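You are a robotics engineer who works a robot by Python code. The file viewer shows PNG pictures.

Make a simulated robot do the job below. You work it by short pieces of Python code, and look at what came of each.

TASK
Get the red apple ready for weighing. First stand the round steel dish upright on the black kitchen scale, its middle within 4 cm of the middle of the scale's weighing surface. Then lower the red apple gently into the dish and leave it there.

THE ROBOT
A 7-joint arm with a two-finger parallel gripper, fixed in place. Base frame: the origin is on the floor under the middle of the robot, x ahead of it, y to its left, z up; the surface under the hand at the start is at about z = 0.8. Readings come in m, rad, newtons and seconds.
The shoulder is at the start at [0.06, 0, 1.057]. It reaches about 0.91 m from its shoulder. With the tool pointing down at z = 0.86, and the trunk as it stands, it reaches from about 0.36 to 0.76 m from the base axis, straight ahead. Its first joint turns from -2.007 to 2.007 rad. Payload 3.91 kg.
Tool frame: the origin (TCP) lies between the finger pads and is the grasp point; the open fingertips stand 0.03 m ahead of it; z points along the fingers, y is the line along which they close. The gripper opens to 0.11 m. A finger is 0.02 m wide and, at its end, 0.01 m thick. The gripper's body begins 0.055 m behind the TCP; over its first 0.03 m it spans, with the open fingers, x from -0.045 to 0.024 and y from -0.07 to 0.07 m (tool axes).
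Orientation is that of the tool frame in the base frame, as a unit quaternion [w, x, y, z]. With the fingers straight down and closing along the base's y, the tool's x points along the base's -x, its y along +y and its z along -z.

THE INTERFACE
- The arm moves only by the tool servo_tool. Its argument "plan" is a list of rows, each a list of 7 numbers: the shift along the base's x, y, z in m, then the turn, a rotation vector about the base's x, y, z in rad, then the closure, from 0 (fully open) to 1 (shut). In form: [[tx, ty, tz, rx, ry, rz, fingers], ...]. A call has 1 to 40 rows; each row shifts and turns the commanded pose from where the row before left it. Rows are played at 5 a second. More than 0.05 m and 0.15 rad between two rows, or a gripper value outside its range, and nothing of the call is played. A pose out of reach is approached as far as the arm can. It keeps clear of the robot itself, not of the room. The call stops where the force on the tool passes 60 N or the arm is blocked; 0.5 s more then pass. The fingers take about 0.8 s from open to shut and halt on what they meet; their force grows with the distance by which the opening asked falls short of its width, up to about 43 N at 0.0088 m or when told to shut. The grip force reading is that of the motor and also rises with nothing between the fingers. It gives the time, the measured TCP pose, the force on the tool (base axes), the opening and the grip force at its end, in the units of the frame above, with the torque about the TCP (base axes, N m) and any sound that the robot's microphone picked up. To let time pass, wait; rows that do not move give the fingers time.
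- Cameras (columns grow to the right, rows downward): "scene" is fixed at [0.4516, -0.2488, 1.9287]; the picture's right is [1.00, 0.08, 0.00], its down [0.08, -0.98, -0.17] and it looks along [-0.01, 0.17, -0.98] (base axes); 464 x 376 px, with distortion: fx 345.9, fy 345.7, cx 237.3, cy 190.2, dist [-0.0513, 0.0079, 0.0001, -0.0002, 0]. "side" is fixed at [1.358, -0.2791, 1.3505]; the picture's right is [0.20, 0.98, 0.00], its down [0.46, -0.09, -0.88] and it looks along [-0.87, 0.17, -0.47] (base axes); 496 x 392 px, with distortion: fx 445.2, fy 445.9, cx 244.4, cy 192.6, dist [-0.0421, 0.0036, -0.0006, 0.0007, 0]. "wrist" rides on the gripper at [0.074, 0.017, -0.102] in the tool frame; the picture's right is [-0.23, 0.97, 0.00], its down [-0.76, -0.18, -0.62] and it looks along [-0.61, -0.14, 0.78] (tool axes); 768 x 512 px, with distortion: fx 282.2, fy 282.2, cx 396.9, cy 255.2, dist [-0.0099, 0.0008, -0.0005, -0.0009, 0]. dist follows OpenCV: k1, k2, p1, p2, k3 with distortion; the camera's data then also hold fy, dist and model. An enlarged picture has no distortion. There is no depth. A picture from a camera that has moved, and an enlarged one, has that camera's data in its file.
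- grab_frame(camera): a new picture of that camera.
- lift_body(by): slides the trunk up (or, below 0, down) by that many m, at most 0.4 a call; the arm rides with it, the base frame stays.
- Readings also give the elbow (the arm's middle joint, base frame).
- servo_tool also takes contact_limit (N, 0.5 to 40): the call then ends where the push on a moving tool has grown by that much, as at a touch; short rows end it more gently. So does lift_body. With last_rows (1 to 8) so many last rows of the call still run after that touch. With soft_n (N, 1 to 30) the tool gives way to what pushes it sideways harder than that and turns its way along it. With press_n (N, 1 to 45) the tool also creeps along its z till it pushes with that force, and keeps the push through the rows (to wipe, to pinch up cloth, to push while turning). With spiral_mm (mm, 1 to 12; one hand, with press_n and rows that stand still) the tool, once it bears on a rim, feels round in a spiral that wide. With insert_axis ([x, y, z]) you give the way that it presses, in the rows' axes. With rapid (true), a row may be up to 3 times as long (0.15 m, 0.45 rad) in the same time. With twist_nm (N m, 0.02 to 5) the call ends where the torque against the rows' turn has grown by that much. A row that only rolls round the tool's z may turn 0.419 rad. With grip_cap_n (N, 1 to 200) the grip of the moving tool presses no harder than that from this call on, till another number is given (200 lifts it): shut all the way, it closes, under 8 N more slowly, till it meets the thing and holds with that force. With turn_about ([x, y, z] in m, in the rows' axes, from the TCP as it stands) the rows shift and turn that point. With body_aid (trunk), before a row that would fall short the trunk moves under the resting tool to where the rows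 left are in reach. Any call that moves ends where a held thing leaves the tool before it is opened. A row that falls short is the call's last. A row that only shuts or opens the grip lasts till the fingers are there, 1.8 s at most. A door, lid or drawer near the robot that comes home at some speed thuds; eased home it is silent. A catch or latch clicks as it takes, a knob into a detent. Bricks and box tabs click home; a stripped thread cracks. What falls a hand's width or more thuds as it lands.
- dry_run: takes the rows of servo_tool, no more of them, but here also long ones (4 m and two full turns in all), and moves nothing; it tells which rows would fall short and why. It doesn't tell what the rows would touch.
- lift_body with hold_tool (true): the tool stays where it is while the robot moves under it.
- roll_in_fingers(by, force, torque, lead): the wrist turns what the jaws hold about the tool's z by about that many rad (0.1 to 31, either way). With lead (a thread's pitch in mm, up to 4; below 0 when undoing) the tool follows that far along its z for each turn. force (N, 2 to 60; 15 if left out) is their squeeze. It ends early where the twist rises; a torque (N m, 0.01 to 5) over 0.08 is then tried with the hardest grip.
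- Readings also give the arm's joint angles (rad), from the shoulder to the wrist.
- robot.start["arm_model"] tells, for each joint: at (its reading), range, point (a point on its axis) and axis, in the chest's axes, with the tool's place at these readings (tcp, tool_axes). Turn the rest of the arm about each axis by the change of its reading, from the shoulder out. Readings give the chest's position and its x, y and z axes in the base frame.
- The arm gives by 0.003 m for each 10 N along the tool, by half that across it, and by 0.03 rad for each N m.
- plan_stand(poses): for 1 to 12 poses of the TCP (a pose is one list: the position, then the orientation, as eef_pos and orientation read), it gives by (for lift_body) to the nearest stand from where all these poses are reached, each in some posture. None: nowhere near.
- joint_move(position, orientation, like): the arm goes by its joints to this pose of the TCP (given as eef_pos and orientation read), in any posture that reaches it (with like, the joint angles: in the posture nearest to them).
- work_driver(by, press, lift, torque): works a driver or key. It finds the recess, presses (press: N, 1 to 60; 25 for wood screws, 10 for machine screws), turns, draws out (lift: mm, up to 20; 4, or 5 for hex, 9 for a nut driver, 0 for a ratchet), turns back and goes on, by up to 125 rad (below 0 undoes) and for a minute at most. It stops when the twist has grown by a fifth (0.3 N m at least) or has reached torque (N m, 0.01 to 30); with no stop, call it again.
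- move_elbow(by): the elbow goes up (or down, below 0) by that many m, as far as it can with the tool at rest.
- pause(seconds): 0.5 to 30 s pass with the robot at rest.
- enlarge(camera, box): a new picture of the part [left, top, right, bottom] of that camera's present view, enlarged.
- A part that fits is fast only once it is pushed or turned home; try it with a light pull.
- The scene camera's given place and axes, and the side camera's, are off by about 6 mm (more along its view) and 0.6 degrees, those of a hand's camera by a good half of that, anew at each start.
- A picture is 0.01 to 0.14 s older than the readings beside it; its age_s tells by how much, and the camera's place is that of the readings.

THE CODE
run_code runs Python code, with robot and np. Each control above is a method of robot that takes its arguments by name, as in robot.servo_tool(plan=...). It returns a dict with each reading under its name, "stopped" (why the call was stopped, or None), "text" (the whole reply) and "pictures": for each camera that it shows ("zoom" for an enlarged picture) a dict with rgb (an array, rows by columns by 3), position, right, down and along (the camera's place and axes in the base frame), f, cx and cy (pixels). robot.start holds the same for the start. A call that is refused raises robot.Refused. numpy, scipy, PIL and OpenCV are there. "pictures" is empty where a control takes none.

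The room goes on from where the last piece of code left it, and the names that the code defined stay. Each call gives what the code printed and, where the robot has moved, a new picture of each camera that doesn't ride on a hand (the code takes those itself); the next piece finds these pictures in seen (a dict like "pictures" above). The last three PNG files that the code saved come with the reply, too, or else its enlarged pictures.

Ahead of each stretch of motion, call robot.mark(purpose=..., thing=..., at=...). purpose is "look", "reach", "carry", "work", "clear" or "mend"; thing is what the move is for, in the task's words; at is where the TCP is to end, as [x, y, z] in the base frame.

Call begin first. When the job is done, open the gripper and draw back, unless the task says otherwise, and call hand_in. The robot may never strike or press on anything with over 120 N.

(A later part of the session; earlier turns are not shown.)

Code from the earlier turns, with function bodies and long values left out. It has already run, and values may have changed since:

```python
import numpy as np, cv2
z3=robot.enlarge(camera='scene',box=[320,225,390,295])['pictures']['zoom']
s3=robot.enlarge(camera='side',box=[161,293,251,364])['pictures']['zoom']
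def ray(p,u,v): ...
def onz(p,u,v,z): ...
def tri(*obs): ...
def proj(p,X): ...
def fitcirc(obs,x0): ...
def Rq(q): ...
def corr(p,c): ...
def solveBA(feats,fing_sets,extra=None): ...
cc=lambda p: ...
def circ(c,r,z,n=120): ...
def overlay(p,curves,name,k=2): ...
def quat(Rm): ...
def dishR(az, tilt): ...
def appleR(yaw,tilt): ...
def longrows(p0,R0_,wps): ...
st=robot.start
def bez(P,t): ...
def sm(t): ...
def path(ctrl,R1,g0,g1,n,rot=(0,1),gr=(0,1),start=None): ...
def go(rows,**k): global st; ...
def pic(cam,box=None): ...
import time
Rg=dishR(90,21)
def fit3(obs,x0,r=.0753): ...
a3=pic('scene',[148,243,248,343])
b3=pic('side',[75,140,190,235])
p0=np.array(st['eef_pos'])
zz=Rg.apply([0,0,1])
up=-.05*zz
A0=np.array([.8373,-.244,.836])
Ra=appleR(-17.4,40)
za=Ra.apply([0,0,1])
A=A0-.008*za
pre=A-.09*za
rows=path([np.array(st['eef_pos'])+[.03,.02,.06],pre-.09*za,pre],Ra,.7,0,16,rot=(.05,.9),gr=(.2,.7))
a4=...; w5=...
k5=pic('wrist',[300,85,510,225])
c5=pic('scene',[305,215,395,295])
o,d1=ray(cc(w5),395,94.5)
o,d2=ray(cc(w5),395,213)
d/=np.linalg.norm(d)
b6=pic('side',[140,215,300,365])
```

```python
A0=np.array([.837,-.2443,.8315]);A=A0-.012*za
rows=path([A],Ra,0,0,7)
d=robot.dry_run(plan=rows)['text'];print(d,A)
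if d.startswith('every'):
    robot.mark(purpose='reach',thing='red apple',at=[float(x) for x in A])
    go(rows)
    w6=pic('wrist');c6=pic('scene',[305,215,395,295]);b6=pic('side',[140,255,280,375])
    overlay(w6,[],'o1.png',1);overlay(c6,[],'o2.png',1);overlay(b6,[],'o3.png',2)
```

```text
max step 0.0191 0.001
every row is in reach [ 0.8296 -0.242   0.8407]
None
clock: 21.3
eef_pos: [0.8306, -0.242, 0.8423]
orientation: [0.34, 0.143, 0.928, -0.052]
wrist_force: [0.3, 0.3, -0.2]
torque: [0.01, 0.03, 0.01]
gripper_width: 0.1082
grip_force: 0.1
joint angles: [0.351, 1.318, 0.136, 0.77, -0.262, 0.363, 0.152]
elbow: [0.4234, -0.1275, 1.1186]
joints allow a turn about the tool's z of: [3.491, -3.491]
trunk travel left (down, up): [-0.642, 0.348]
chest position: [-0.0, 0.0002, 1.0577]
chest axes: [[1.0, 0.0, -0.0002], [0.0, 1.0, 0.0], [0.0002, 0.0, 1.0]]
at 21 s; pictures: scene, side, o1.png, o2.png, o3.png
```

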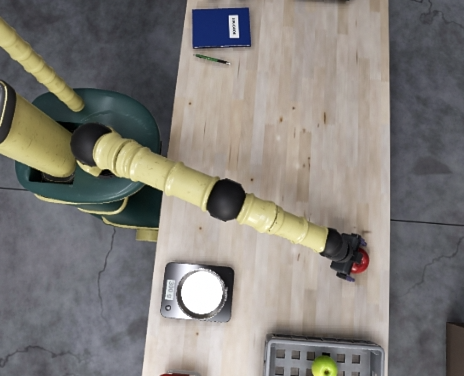

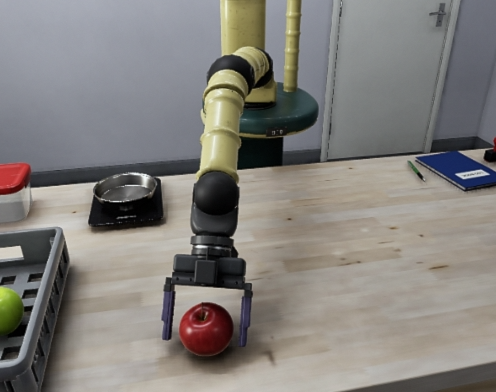

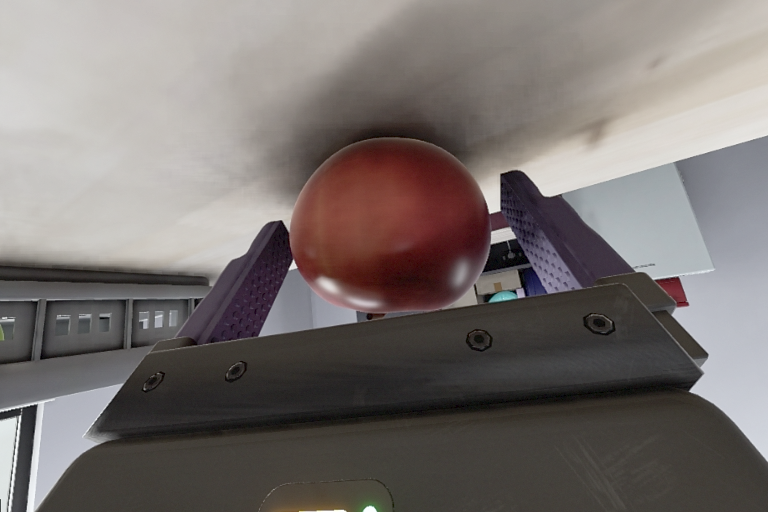

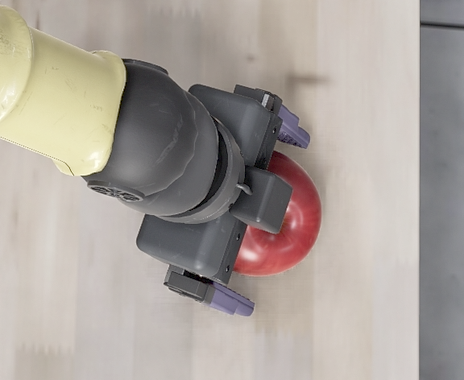

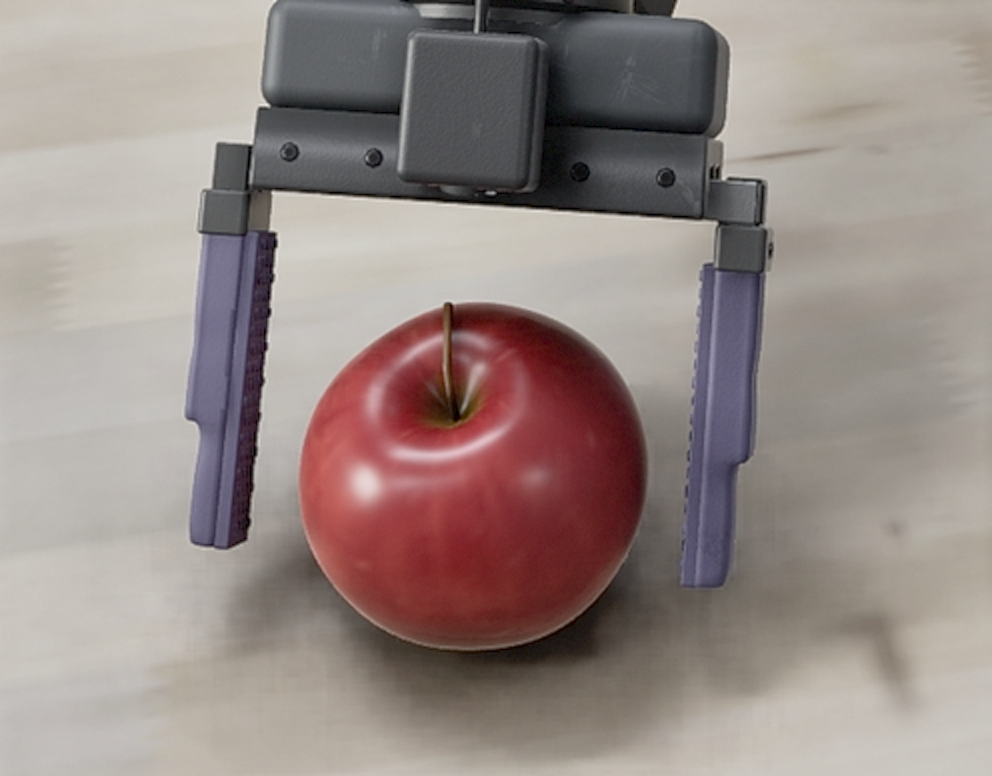

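```python
go([[0,0,0,0,0,0,1]],grip_cap_n=15)
a5=pic('scene',[165,258,241,326]);b7=pic('side',[85,155,170,222]);w7=pic('wrist')
print(fitcirc([(cc(a4),[(150.5,192),(337,196),(243,289),(246,95)])],[.365,-.383,.86,.075]))
print([onz(cc(a4),*uv,.8595) for uv in [(150.5,192),(337,196),(243,289),(246,95)]])
D=np.array([.365,-.3815])
overlay(a5,[circ(D,.0753,.8595)],'o1.png');overlay(b7,[circ(D,.0753,.8595),circ(D,0,.8295)],'o2.png');overlay(w7,[],'o3.png',1)
```

```text
None
clock: 23.5
eef_pos: [0.8307, -0.2421, 0.8425]
orientation: [0.34, 0.143, 0.928, -0.052]
wrist_force: [0.1, -0.3, 1.3]
mean force: [0.34, 0.17, 0.47]
torque: [-0.01, 0.01, 0.01]
gripper_width: 0.0833
grip_force: 13.0
joint angles: [0.351, 1.318, 0.136, 0.768, -0.262, 0.365, 0.15]
elbow: [0.4234, -0.1275, 1.1186]
joints allow a turn about the tool's z of: [3.491, -3.491]
trunk travel left (down, up): [-0.642, 0.348]
chest position: [-0.0001, 0.0002, 1.0577]
chest axes: [[1.0, 0.0, -0.0001], [0.0, 1.0, 0.0], [0.0001, 0.0, 1.0]]
(array([ 0.4502, -0.2569,  1.8775,  0.0039]), np.float64(5.25217726712315e-06))
[array([ 0.2905, -0.3895,  0.8595]), array([ 0.4397, -0.3803,  0.8595]), array([ 0.3719, -0.4571,  0.8595]), array([ 0.359 , -0.3077,  0.8595])]
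at 24 s; pictures: scene, side, o1.png, o2.png, o3.png
```

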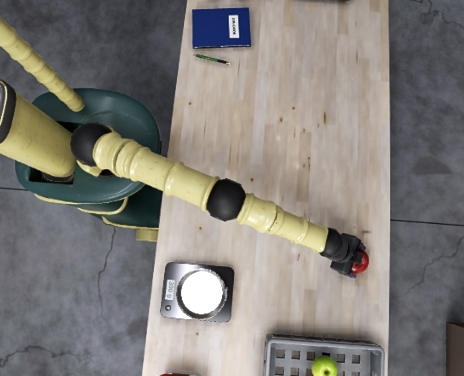

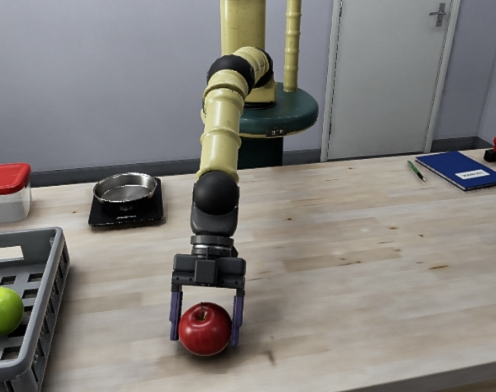

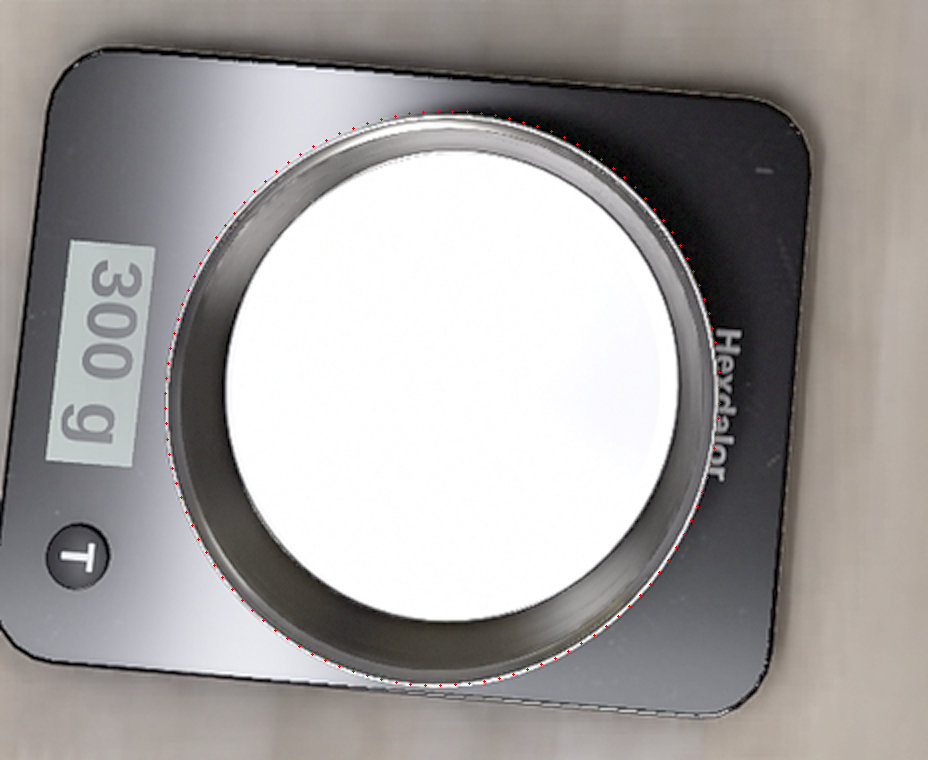

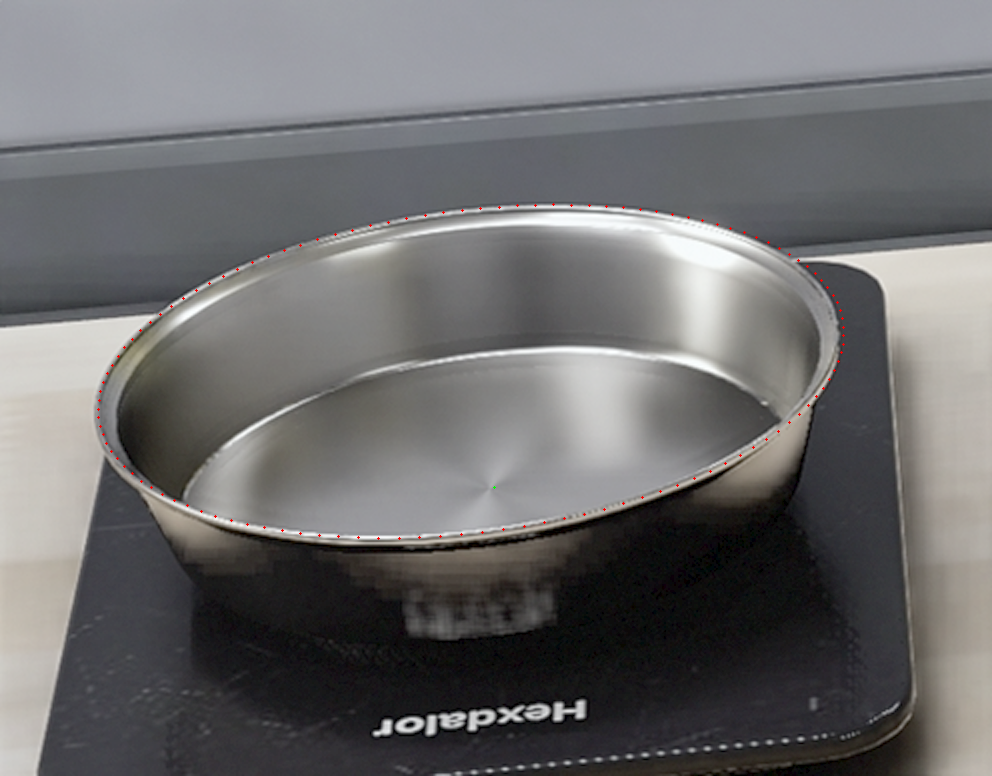

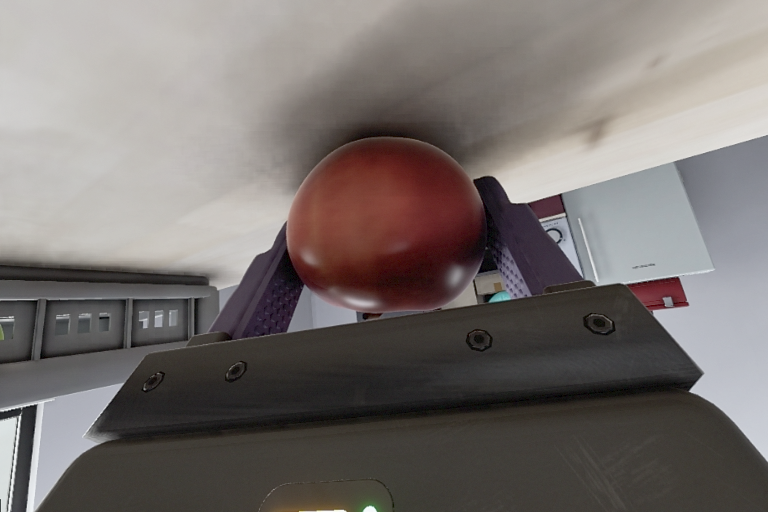

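```python
D=np.array([.365,-.382]);yaw=-50
Rp=appleR(yaw,40);zp=Rp.apply([0,0,1])
Pp=np.r_[D-.007*np.array([np.cos(np.radians(yaw)),np.sin(np.radians(yaw))]),.873]
H=Pp+[0,0,.032];p0=np.array(st['eef_pos'])
rows=path([p0+[-.01,0,.12],H+[.03,.01,.10],H+[0,0,.06],H],Rp,1,1,20,rot=(.1,.9))
print(p0+np.cumsum(np.array(rows)[:,:3],0))
d=robot.dry_run(plan=rows+[[0,0,-.035,0,0,0,1]])['text'];print(d)
if d.startswith('every'):
    robot.mark(purpose='carry',thing='red apple',at=[float(x) for x in Pp])
    go(rows)
    a6=pic('scene',[148,243,248,343]);b8=pic('side',[70,125,200,235]);w8=pic('wrist')
    overlay(a6,[circ(D,.0753,.8595)],'o1.png');overlay(b8,[circ(D,.0753,.8595)],'o2.png');overlay(w8,[circ(D,.0753,.8595)],'o3.png',1)
```

```text
max step 0.042 0.053
[[ 0.8302 -0.2422  0.8465]
 [ 0.8268 -0.2429  0.8577]
 [ 0.8172 -0.2453  0.8731]
 [ 0.8    -0.2499  0.8896]
 [ 0.7761 -0.2565  0.9053]
 [ 0.7468 -0.2647  0.9196]
 [ 0.7134 -0.2742  0.9322]
 [ 0.6768 -0.2846  0.9431]
 [ 0.6382 -0.2956  0.9522]
 [ 0.5984 -0.3071  0.9594]
 [ 0.5583 -0.3186  0.9647]
 [ 0.5189 -0.3301  0.9678]
 [ 0.4809 -0.3411  0.9687]
 [ 0.4455 -0.3514  0.9668]
 [ 0.4136 -0.3608  0.9617]
 [ 0.387  -0.3687  0.9523]
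 [ 0.3689 -0.3741  0.9374]
 [ 0.3618 -0.3762  0.9207]
 [ 0.3606 -0.3766  0.9091]
 [ 0.3605 -0.3766  0.905 ]]
every row is in reach
None
clock: 27.8
eef_pos: [0.36, -0.3768, 0.9059]
orientation: [0.311, 0.397, 0.851, -0.146]
wrist_force: [0.2, 0.7, -3.4]
torque: [0.01, 0.02, -0.01]
gripper_width: 0.0833
grip_force: 11.8
joint angles: [0.679, 0.613, -0.281, 2.34, -0.298, -0.522, 0.333]
elbow: [0.2491, -0.1662, 1.3575]
joints allow a turn about the tool's z of: [5.061, -5.061]
trunk travel left (down, up): [-0.642, 0.348]
chest position: [0.0001, -0.0, 1.0581]
chest axes: [[1.0, 0.0, -0.0003], [0.0, 1.0, 0.0002], [0.0003, -0.0002, 1.0]]
at 28 s; pictures: scene, side, o1.png, o2.png, o3.png
```

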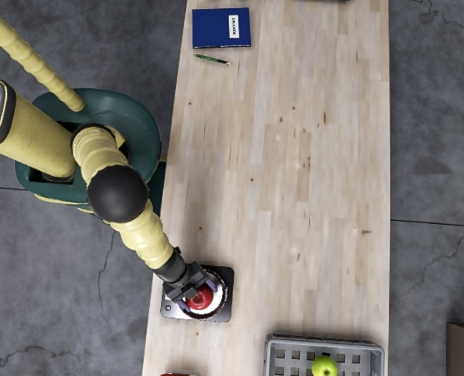

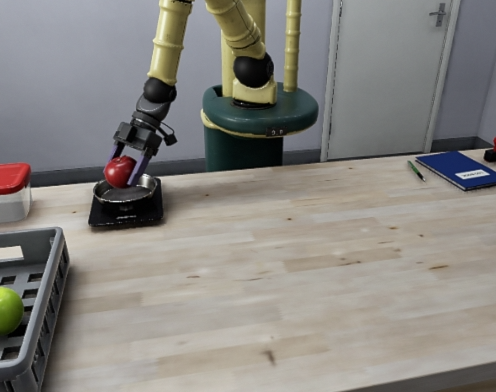

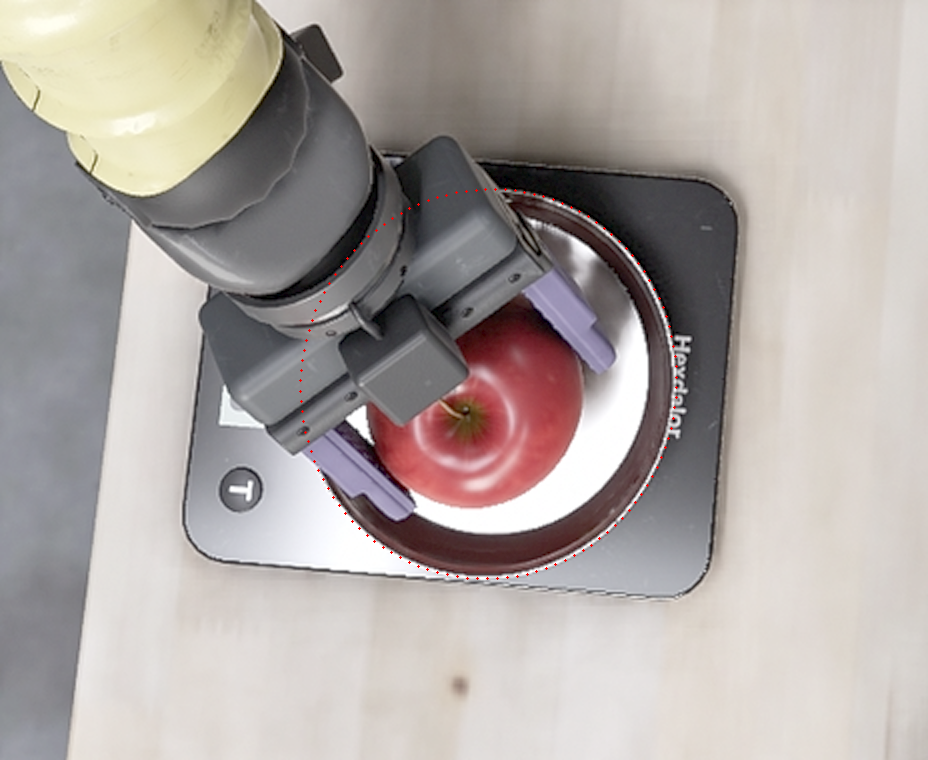

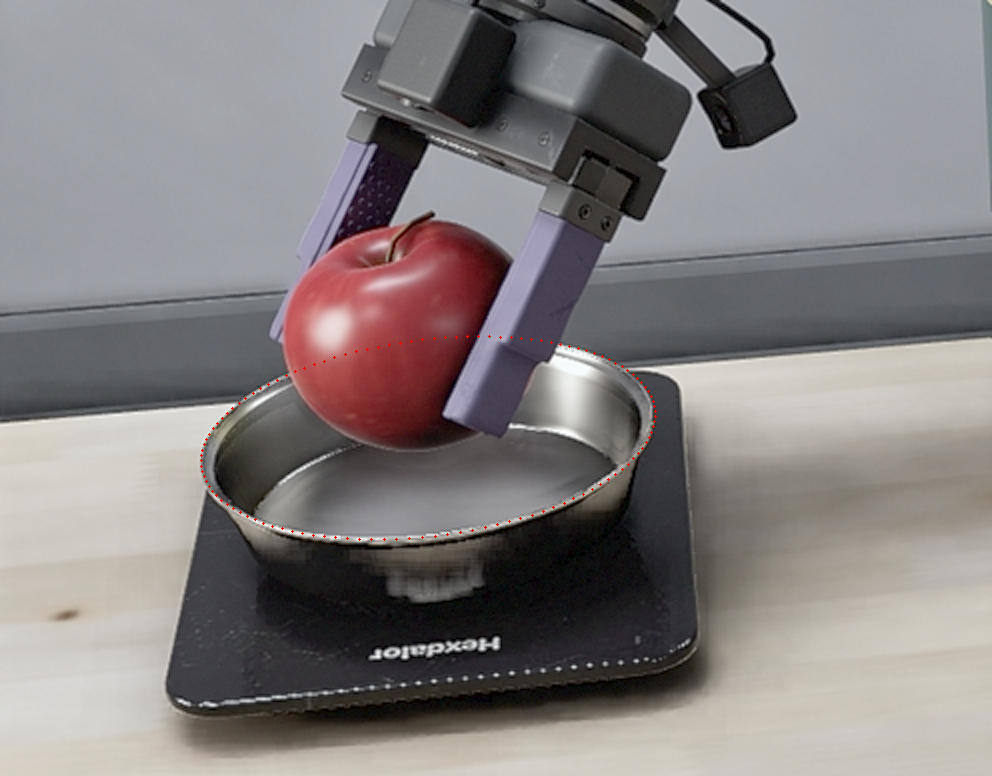

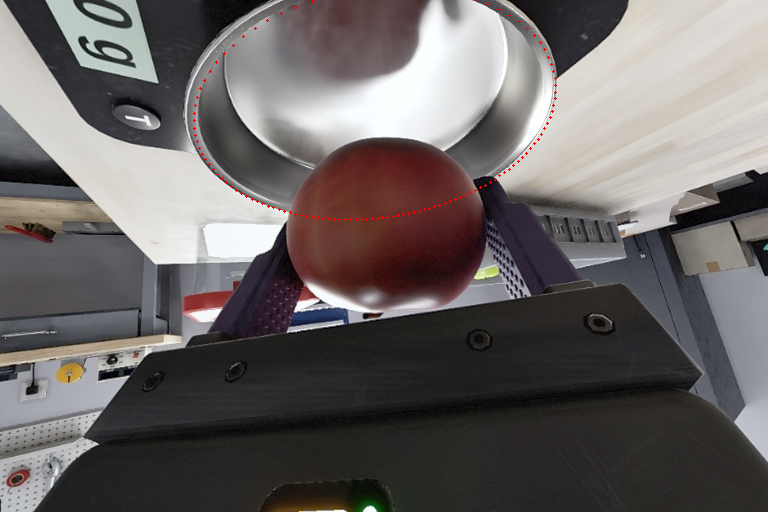

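```python
robot.mark(purpose='carry',thing='red apple',at=[float(x) for x in Pp])
rows=[[0,0,-.005,0,0,0,1]]*5+[[0,0,-.003,0,0,0,1]]+[[0,0,-.0015,0,0,0,1]]*8
go(rows,contact_limit=3)
a6=pic('scene',[148,243,248,343]);b8=pic('side',[70,125,200,235]);w8=pic('wrist')
overlay(a6,[],'o1.png');overlay(b8,[],'o2.png');overlay(w8,[],'o3.png',1)
```

```text
stopped in row 9: the force on the tool changed by as much as was asked; the commanded pose now lies on the row's line, as far along as the tool got
clock: 30.2
eef_pos: [0.3602, -0.3769, 0.8744]
orientation: [0.311, 0.397, 0.852, -0.145]
wrist_force: [0.0, 1.2, -1.7]
torque: [0.01, 0.02, -0.01]
gripper_width: 0.0833
grip_force: 12.6
joint angles: [0.677, 0.702, -0.283, 2.337, -0.272, -0.606, 0.323]
elbow: [0.2717, -0.1848, 1.3338]
joints allow a turn about the tool's z of: [5.061, -4.887]
trunk travel left (down, up): [-0.643, 0.347]
chest position: [0.0001, 0.0001, 1.0581]
chest axes: [[1.0, 0.0, -0.0002], [0.0, 1.0, 0.0001], [0.0002, -0.0001, 1.0]]
stopped in row 9: the force on the tool changed by as much as was asked; the commanded pose now lies on the row's line, as far along as the tool got
at 30 s; pictures: scene, side, o1.png, o2.png, o3.png
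```

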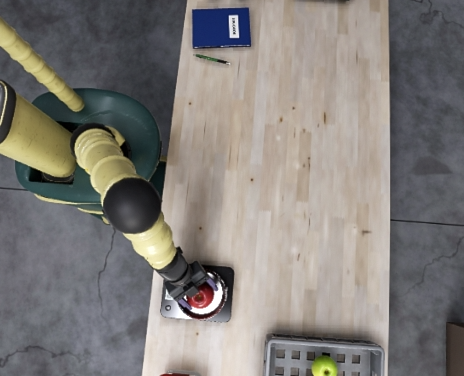

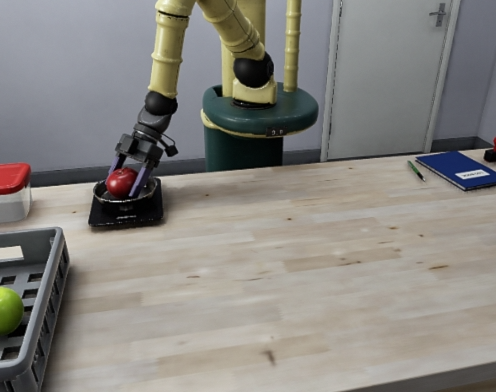

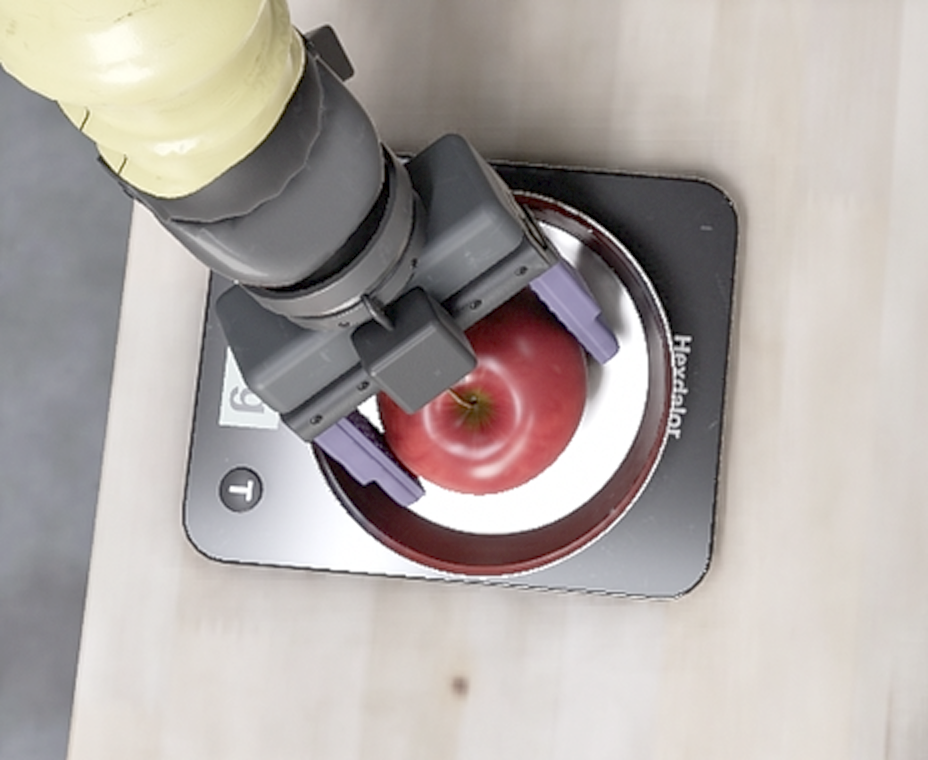

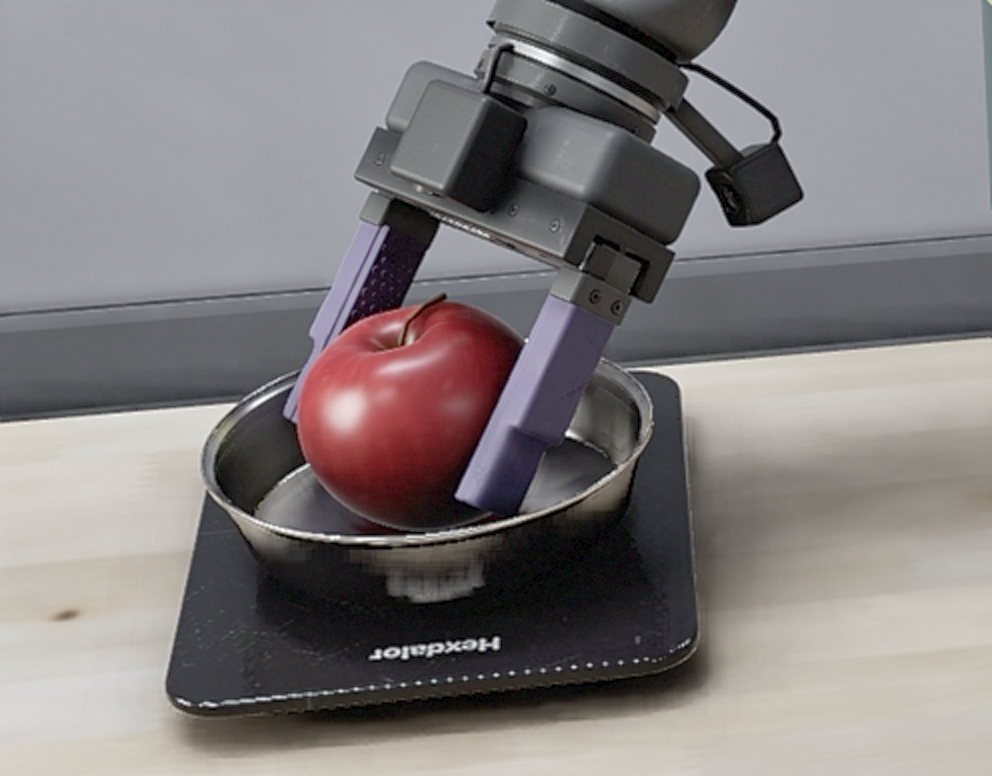

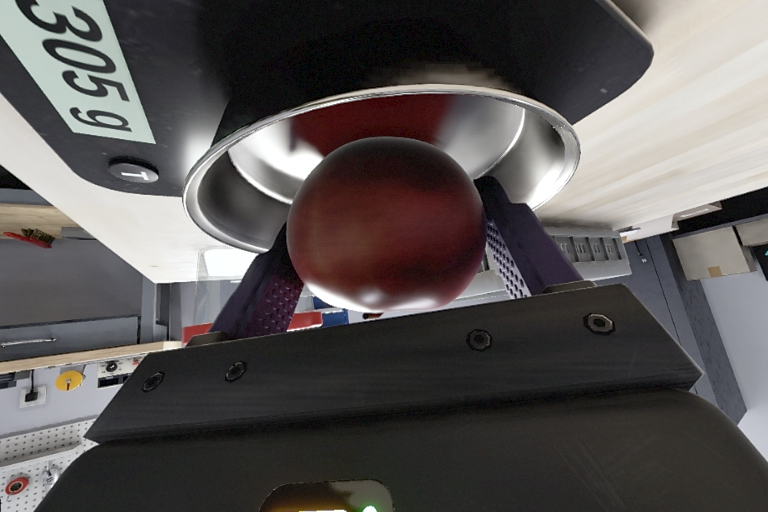

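```python
p0=np.array(st['eef_pos']);h=np.array([np.cos(np.radians(yaw)),np.sin(np.radians(yaw)),0])
E=p0-.035*h+[0,0,.13]
rows=path([p0-.015*h+[0,0,.05],E],Rq(st['orientation']),.12,0,8,gr=(.5,.8))
d=robot.dry_run(plan=rows)['text'];print(d)
if d.startswith('every'):
    robot.mark(purpose='clear',thing='red apple',at=[float(x) for x in E])
    go([[0,0,-.001,0,0,0,1],[0,0,0,0,0,0,.12]])
    if st['gripper_width']>.09: go(rows)
    time.sleep(1.5)
    a7=pic('scene',[148,243,248,343]);b9=pic('side',[70,125,200,235]);w9=pic('wrist')
    overlay(a7,[circ(D,.0753,.8595)],'o1.png');overlay(b9,[circ(D,.0753,.8595)],'o2.png');overlay(w9,[],'o3.png',1)
```

```text
max step 0.0247 0.0
every row is in reach
None
clock: 31.0
eef_pos: [0.3599, -0.3766, 0.8731]
orientation: [0.311, 0.396, 0.852, -0.145]
wrist_force: [0.0, -0.4, -0.5]
torque: [-0.04, -0.01, -0.01]
gripper_width: 0.0965
grip_force: 0.0
joint angles: [0.675, 0.703, -0.283, 2.339, -0.269, -0.607, 0.323]
elbow: [0.2725, -0.1798, 1.3292]
joints allow a turn about the tool's z of: [5.061, -4.887]
trunk travel left (down, up): [-0.643, 0.347]
chest position: [-0.0, 0.0002, 1.0582]
chest axes: [[1.0, 0.0, -0.0001], [0.0, 1.0, 0.0], [0.0001, 0.0, 1.0]]
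None
clock: 33.0
eef_pos: [0.3361, -0.3487, 1.0041]
orientation: [0.312, 0.395, 0.852, -0.146]
wrist_force: [0.1, 0.3, 0.3]
torque: [0.03, 0.01, 0.01]
gripper_width: 0.1078
grip_force: 0.1
joint angles: [0.693, 0.276, -0.251, 2.407, -0.377, -0.255, 0.36]
elbow: [0.1623, -0.1, 1.4234]
joints allow a turn about the tool's z of: [4.363, -4.538]
trunk travel left (down, up): [-0.643, 0.347]
chest position: [-0.0001, 0.0002, 1.0581]
chest axes: [[1.0, 0.0, -0.0001], [0.0, 1.0, 0.0], [0.0001, 0.0, 1.0]]
at 33 s; pictures: scene, side, o1.png, o2.png, o3.png
```

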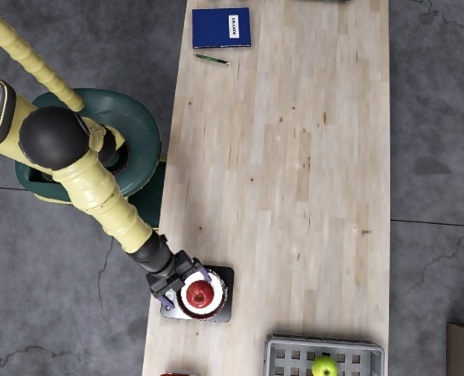

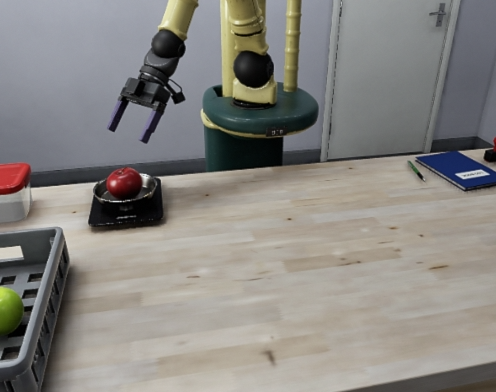

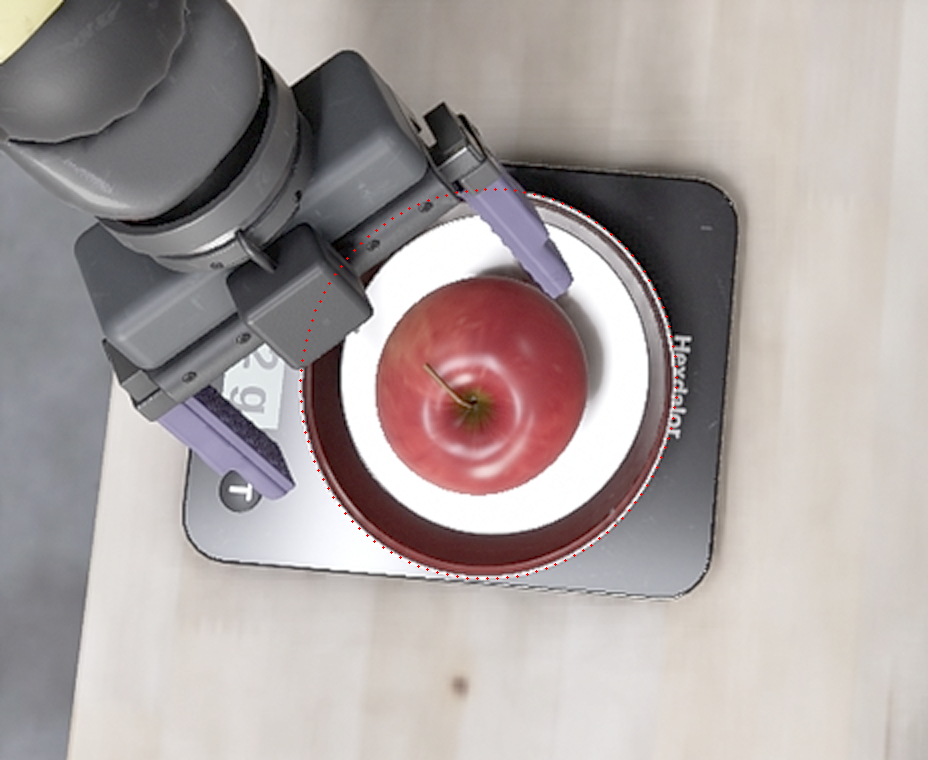

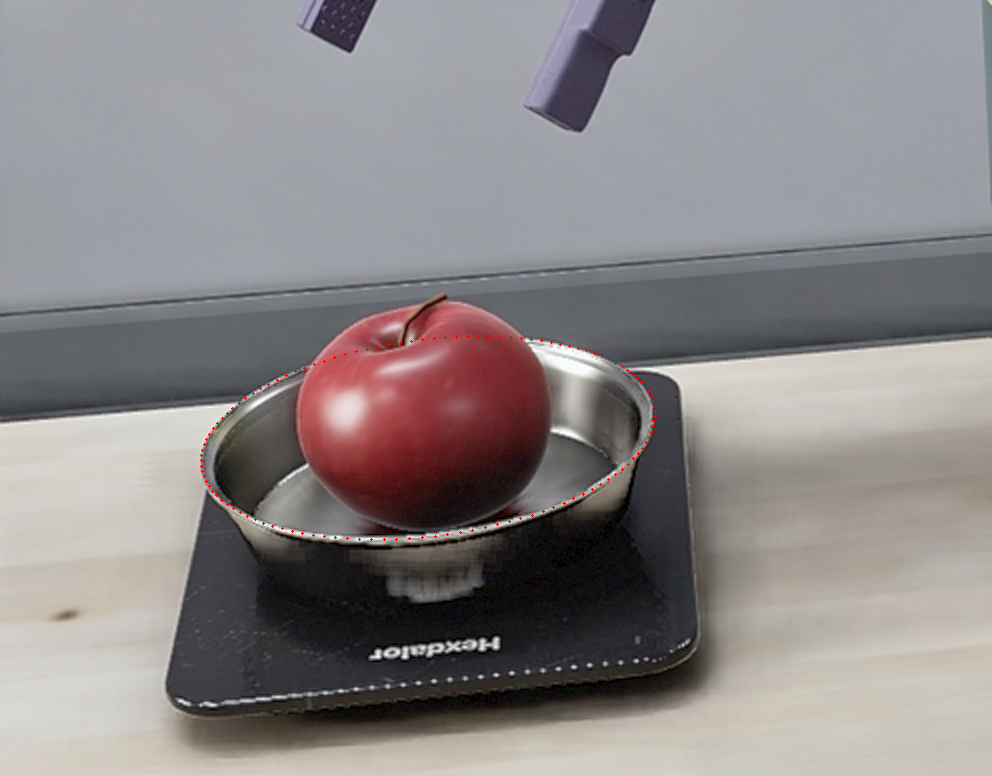

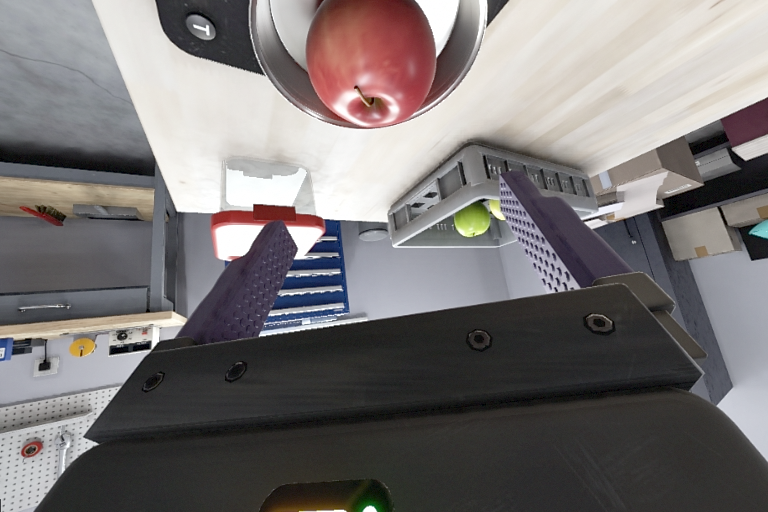

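Request:
hand_in()

```text
Handed in.
```

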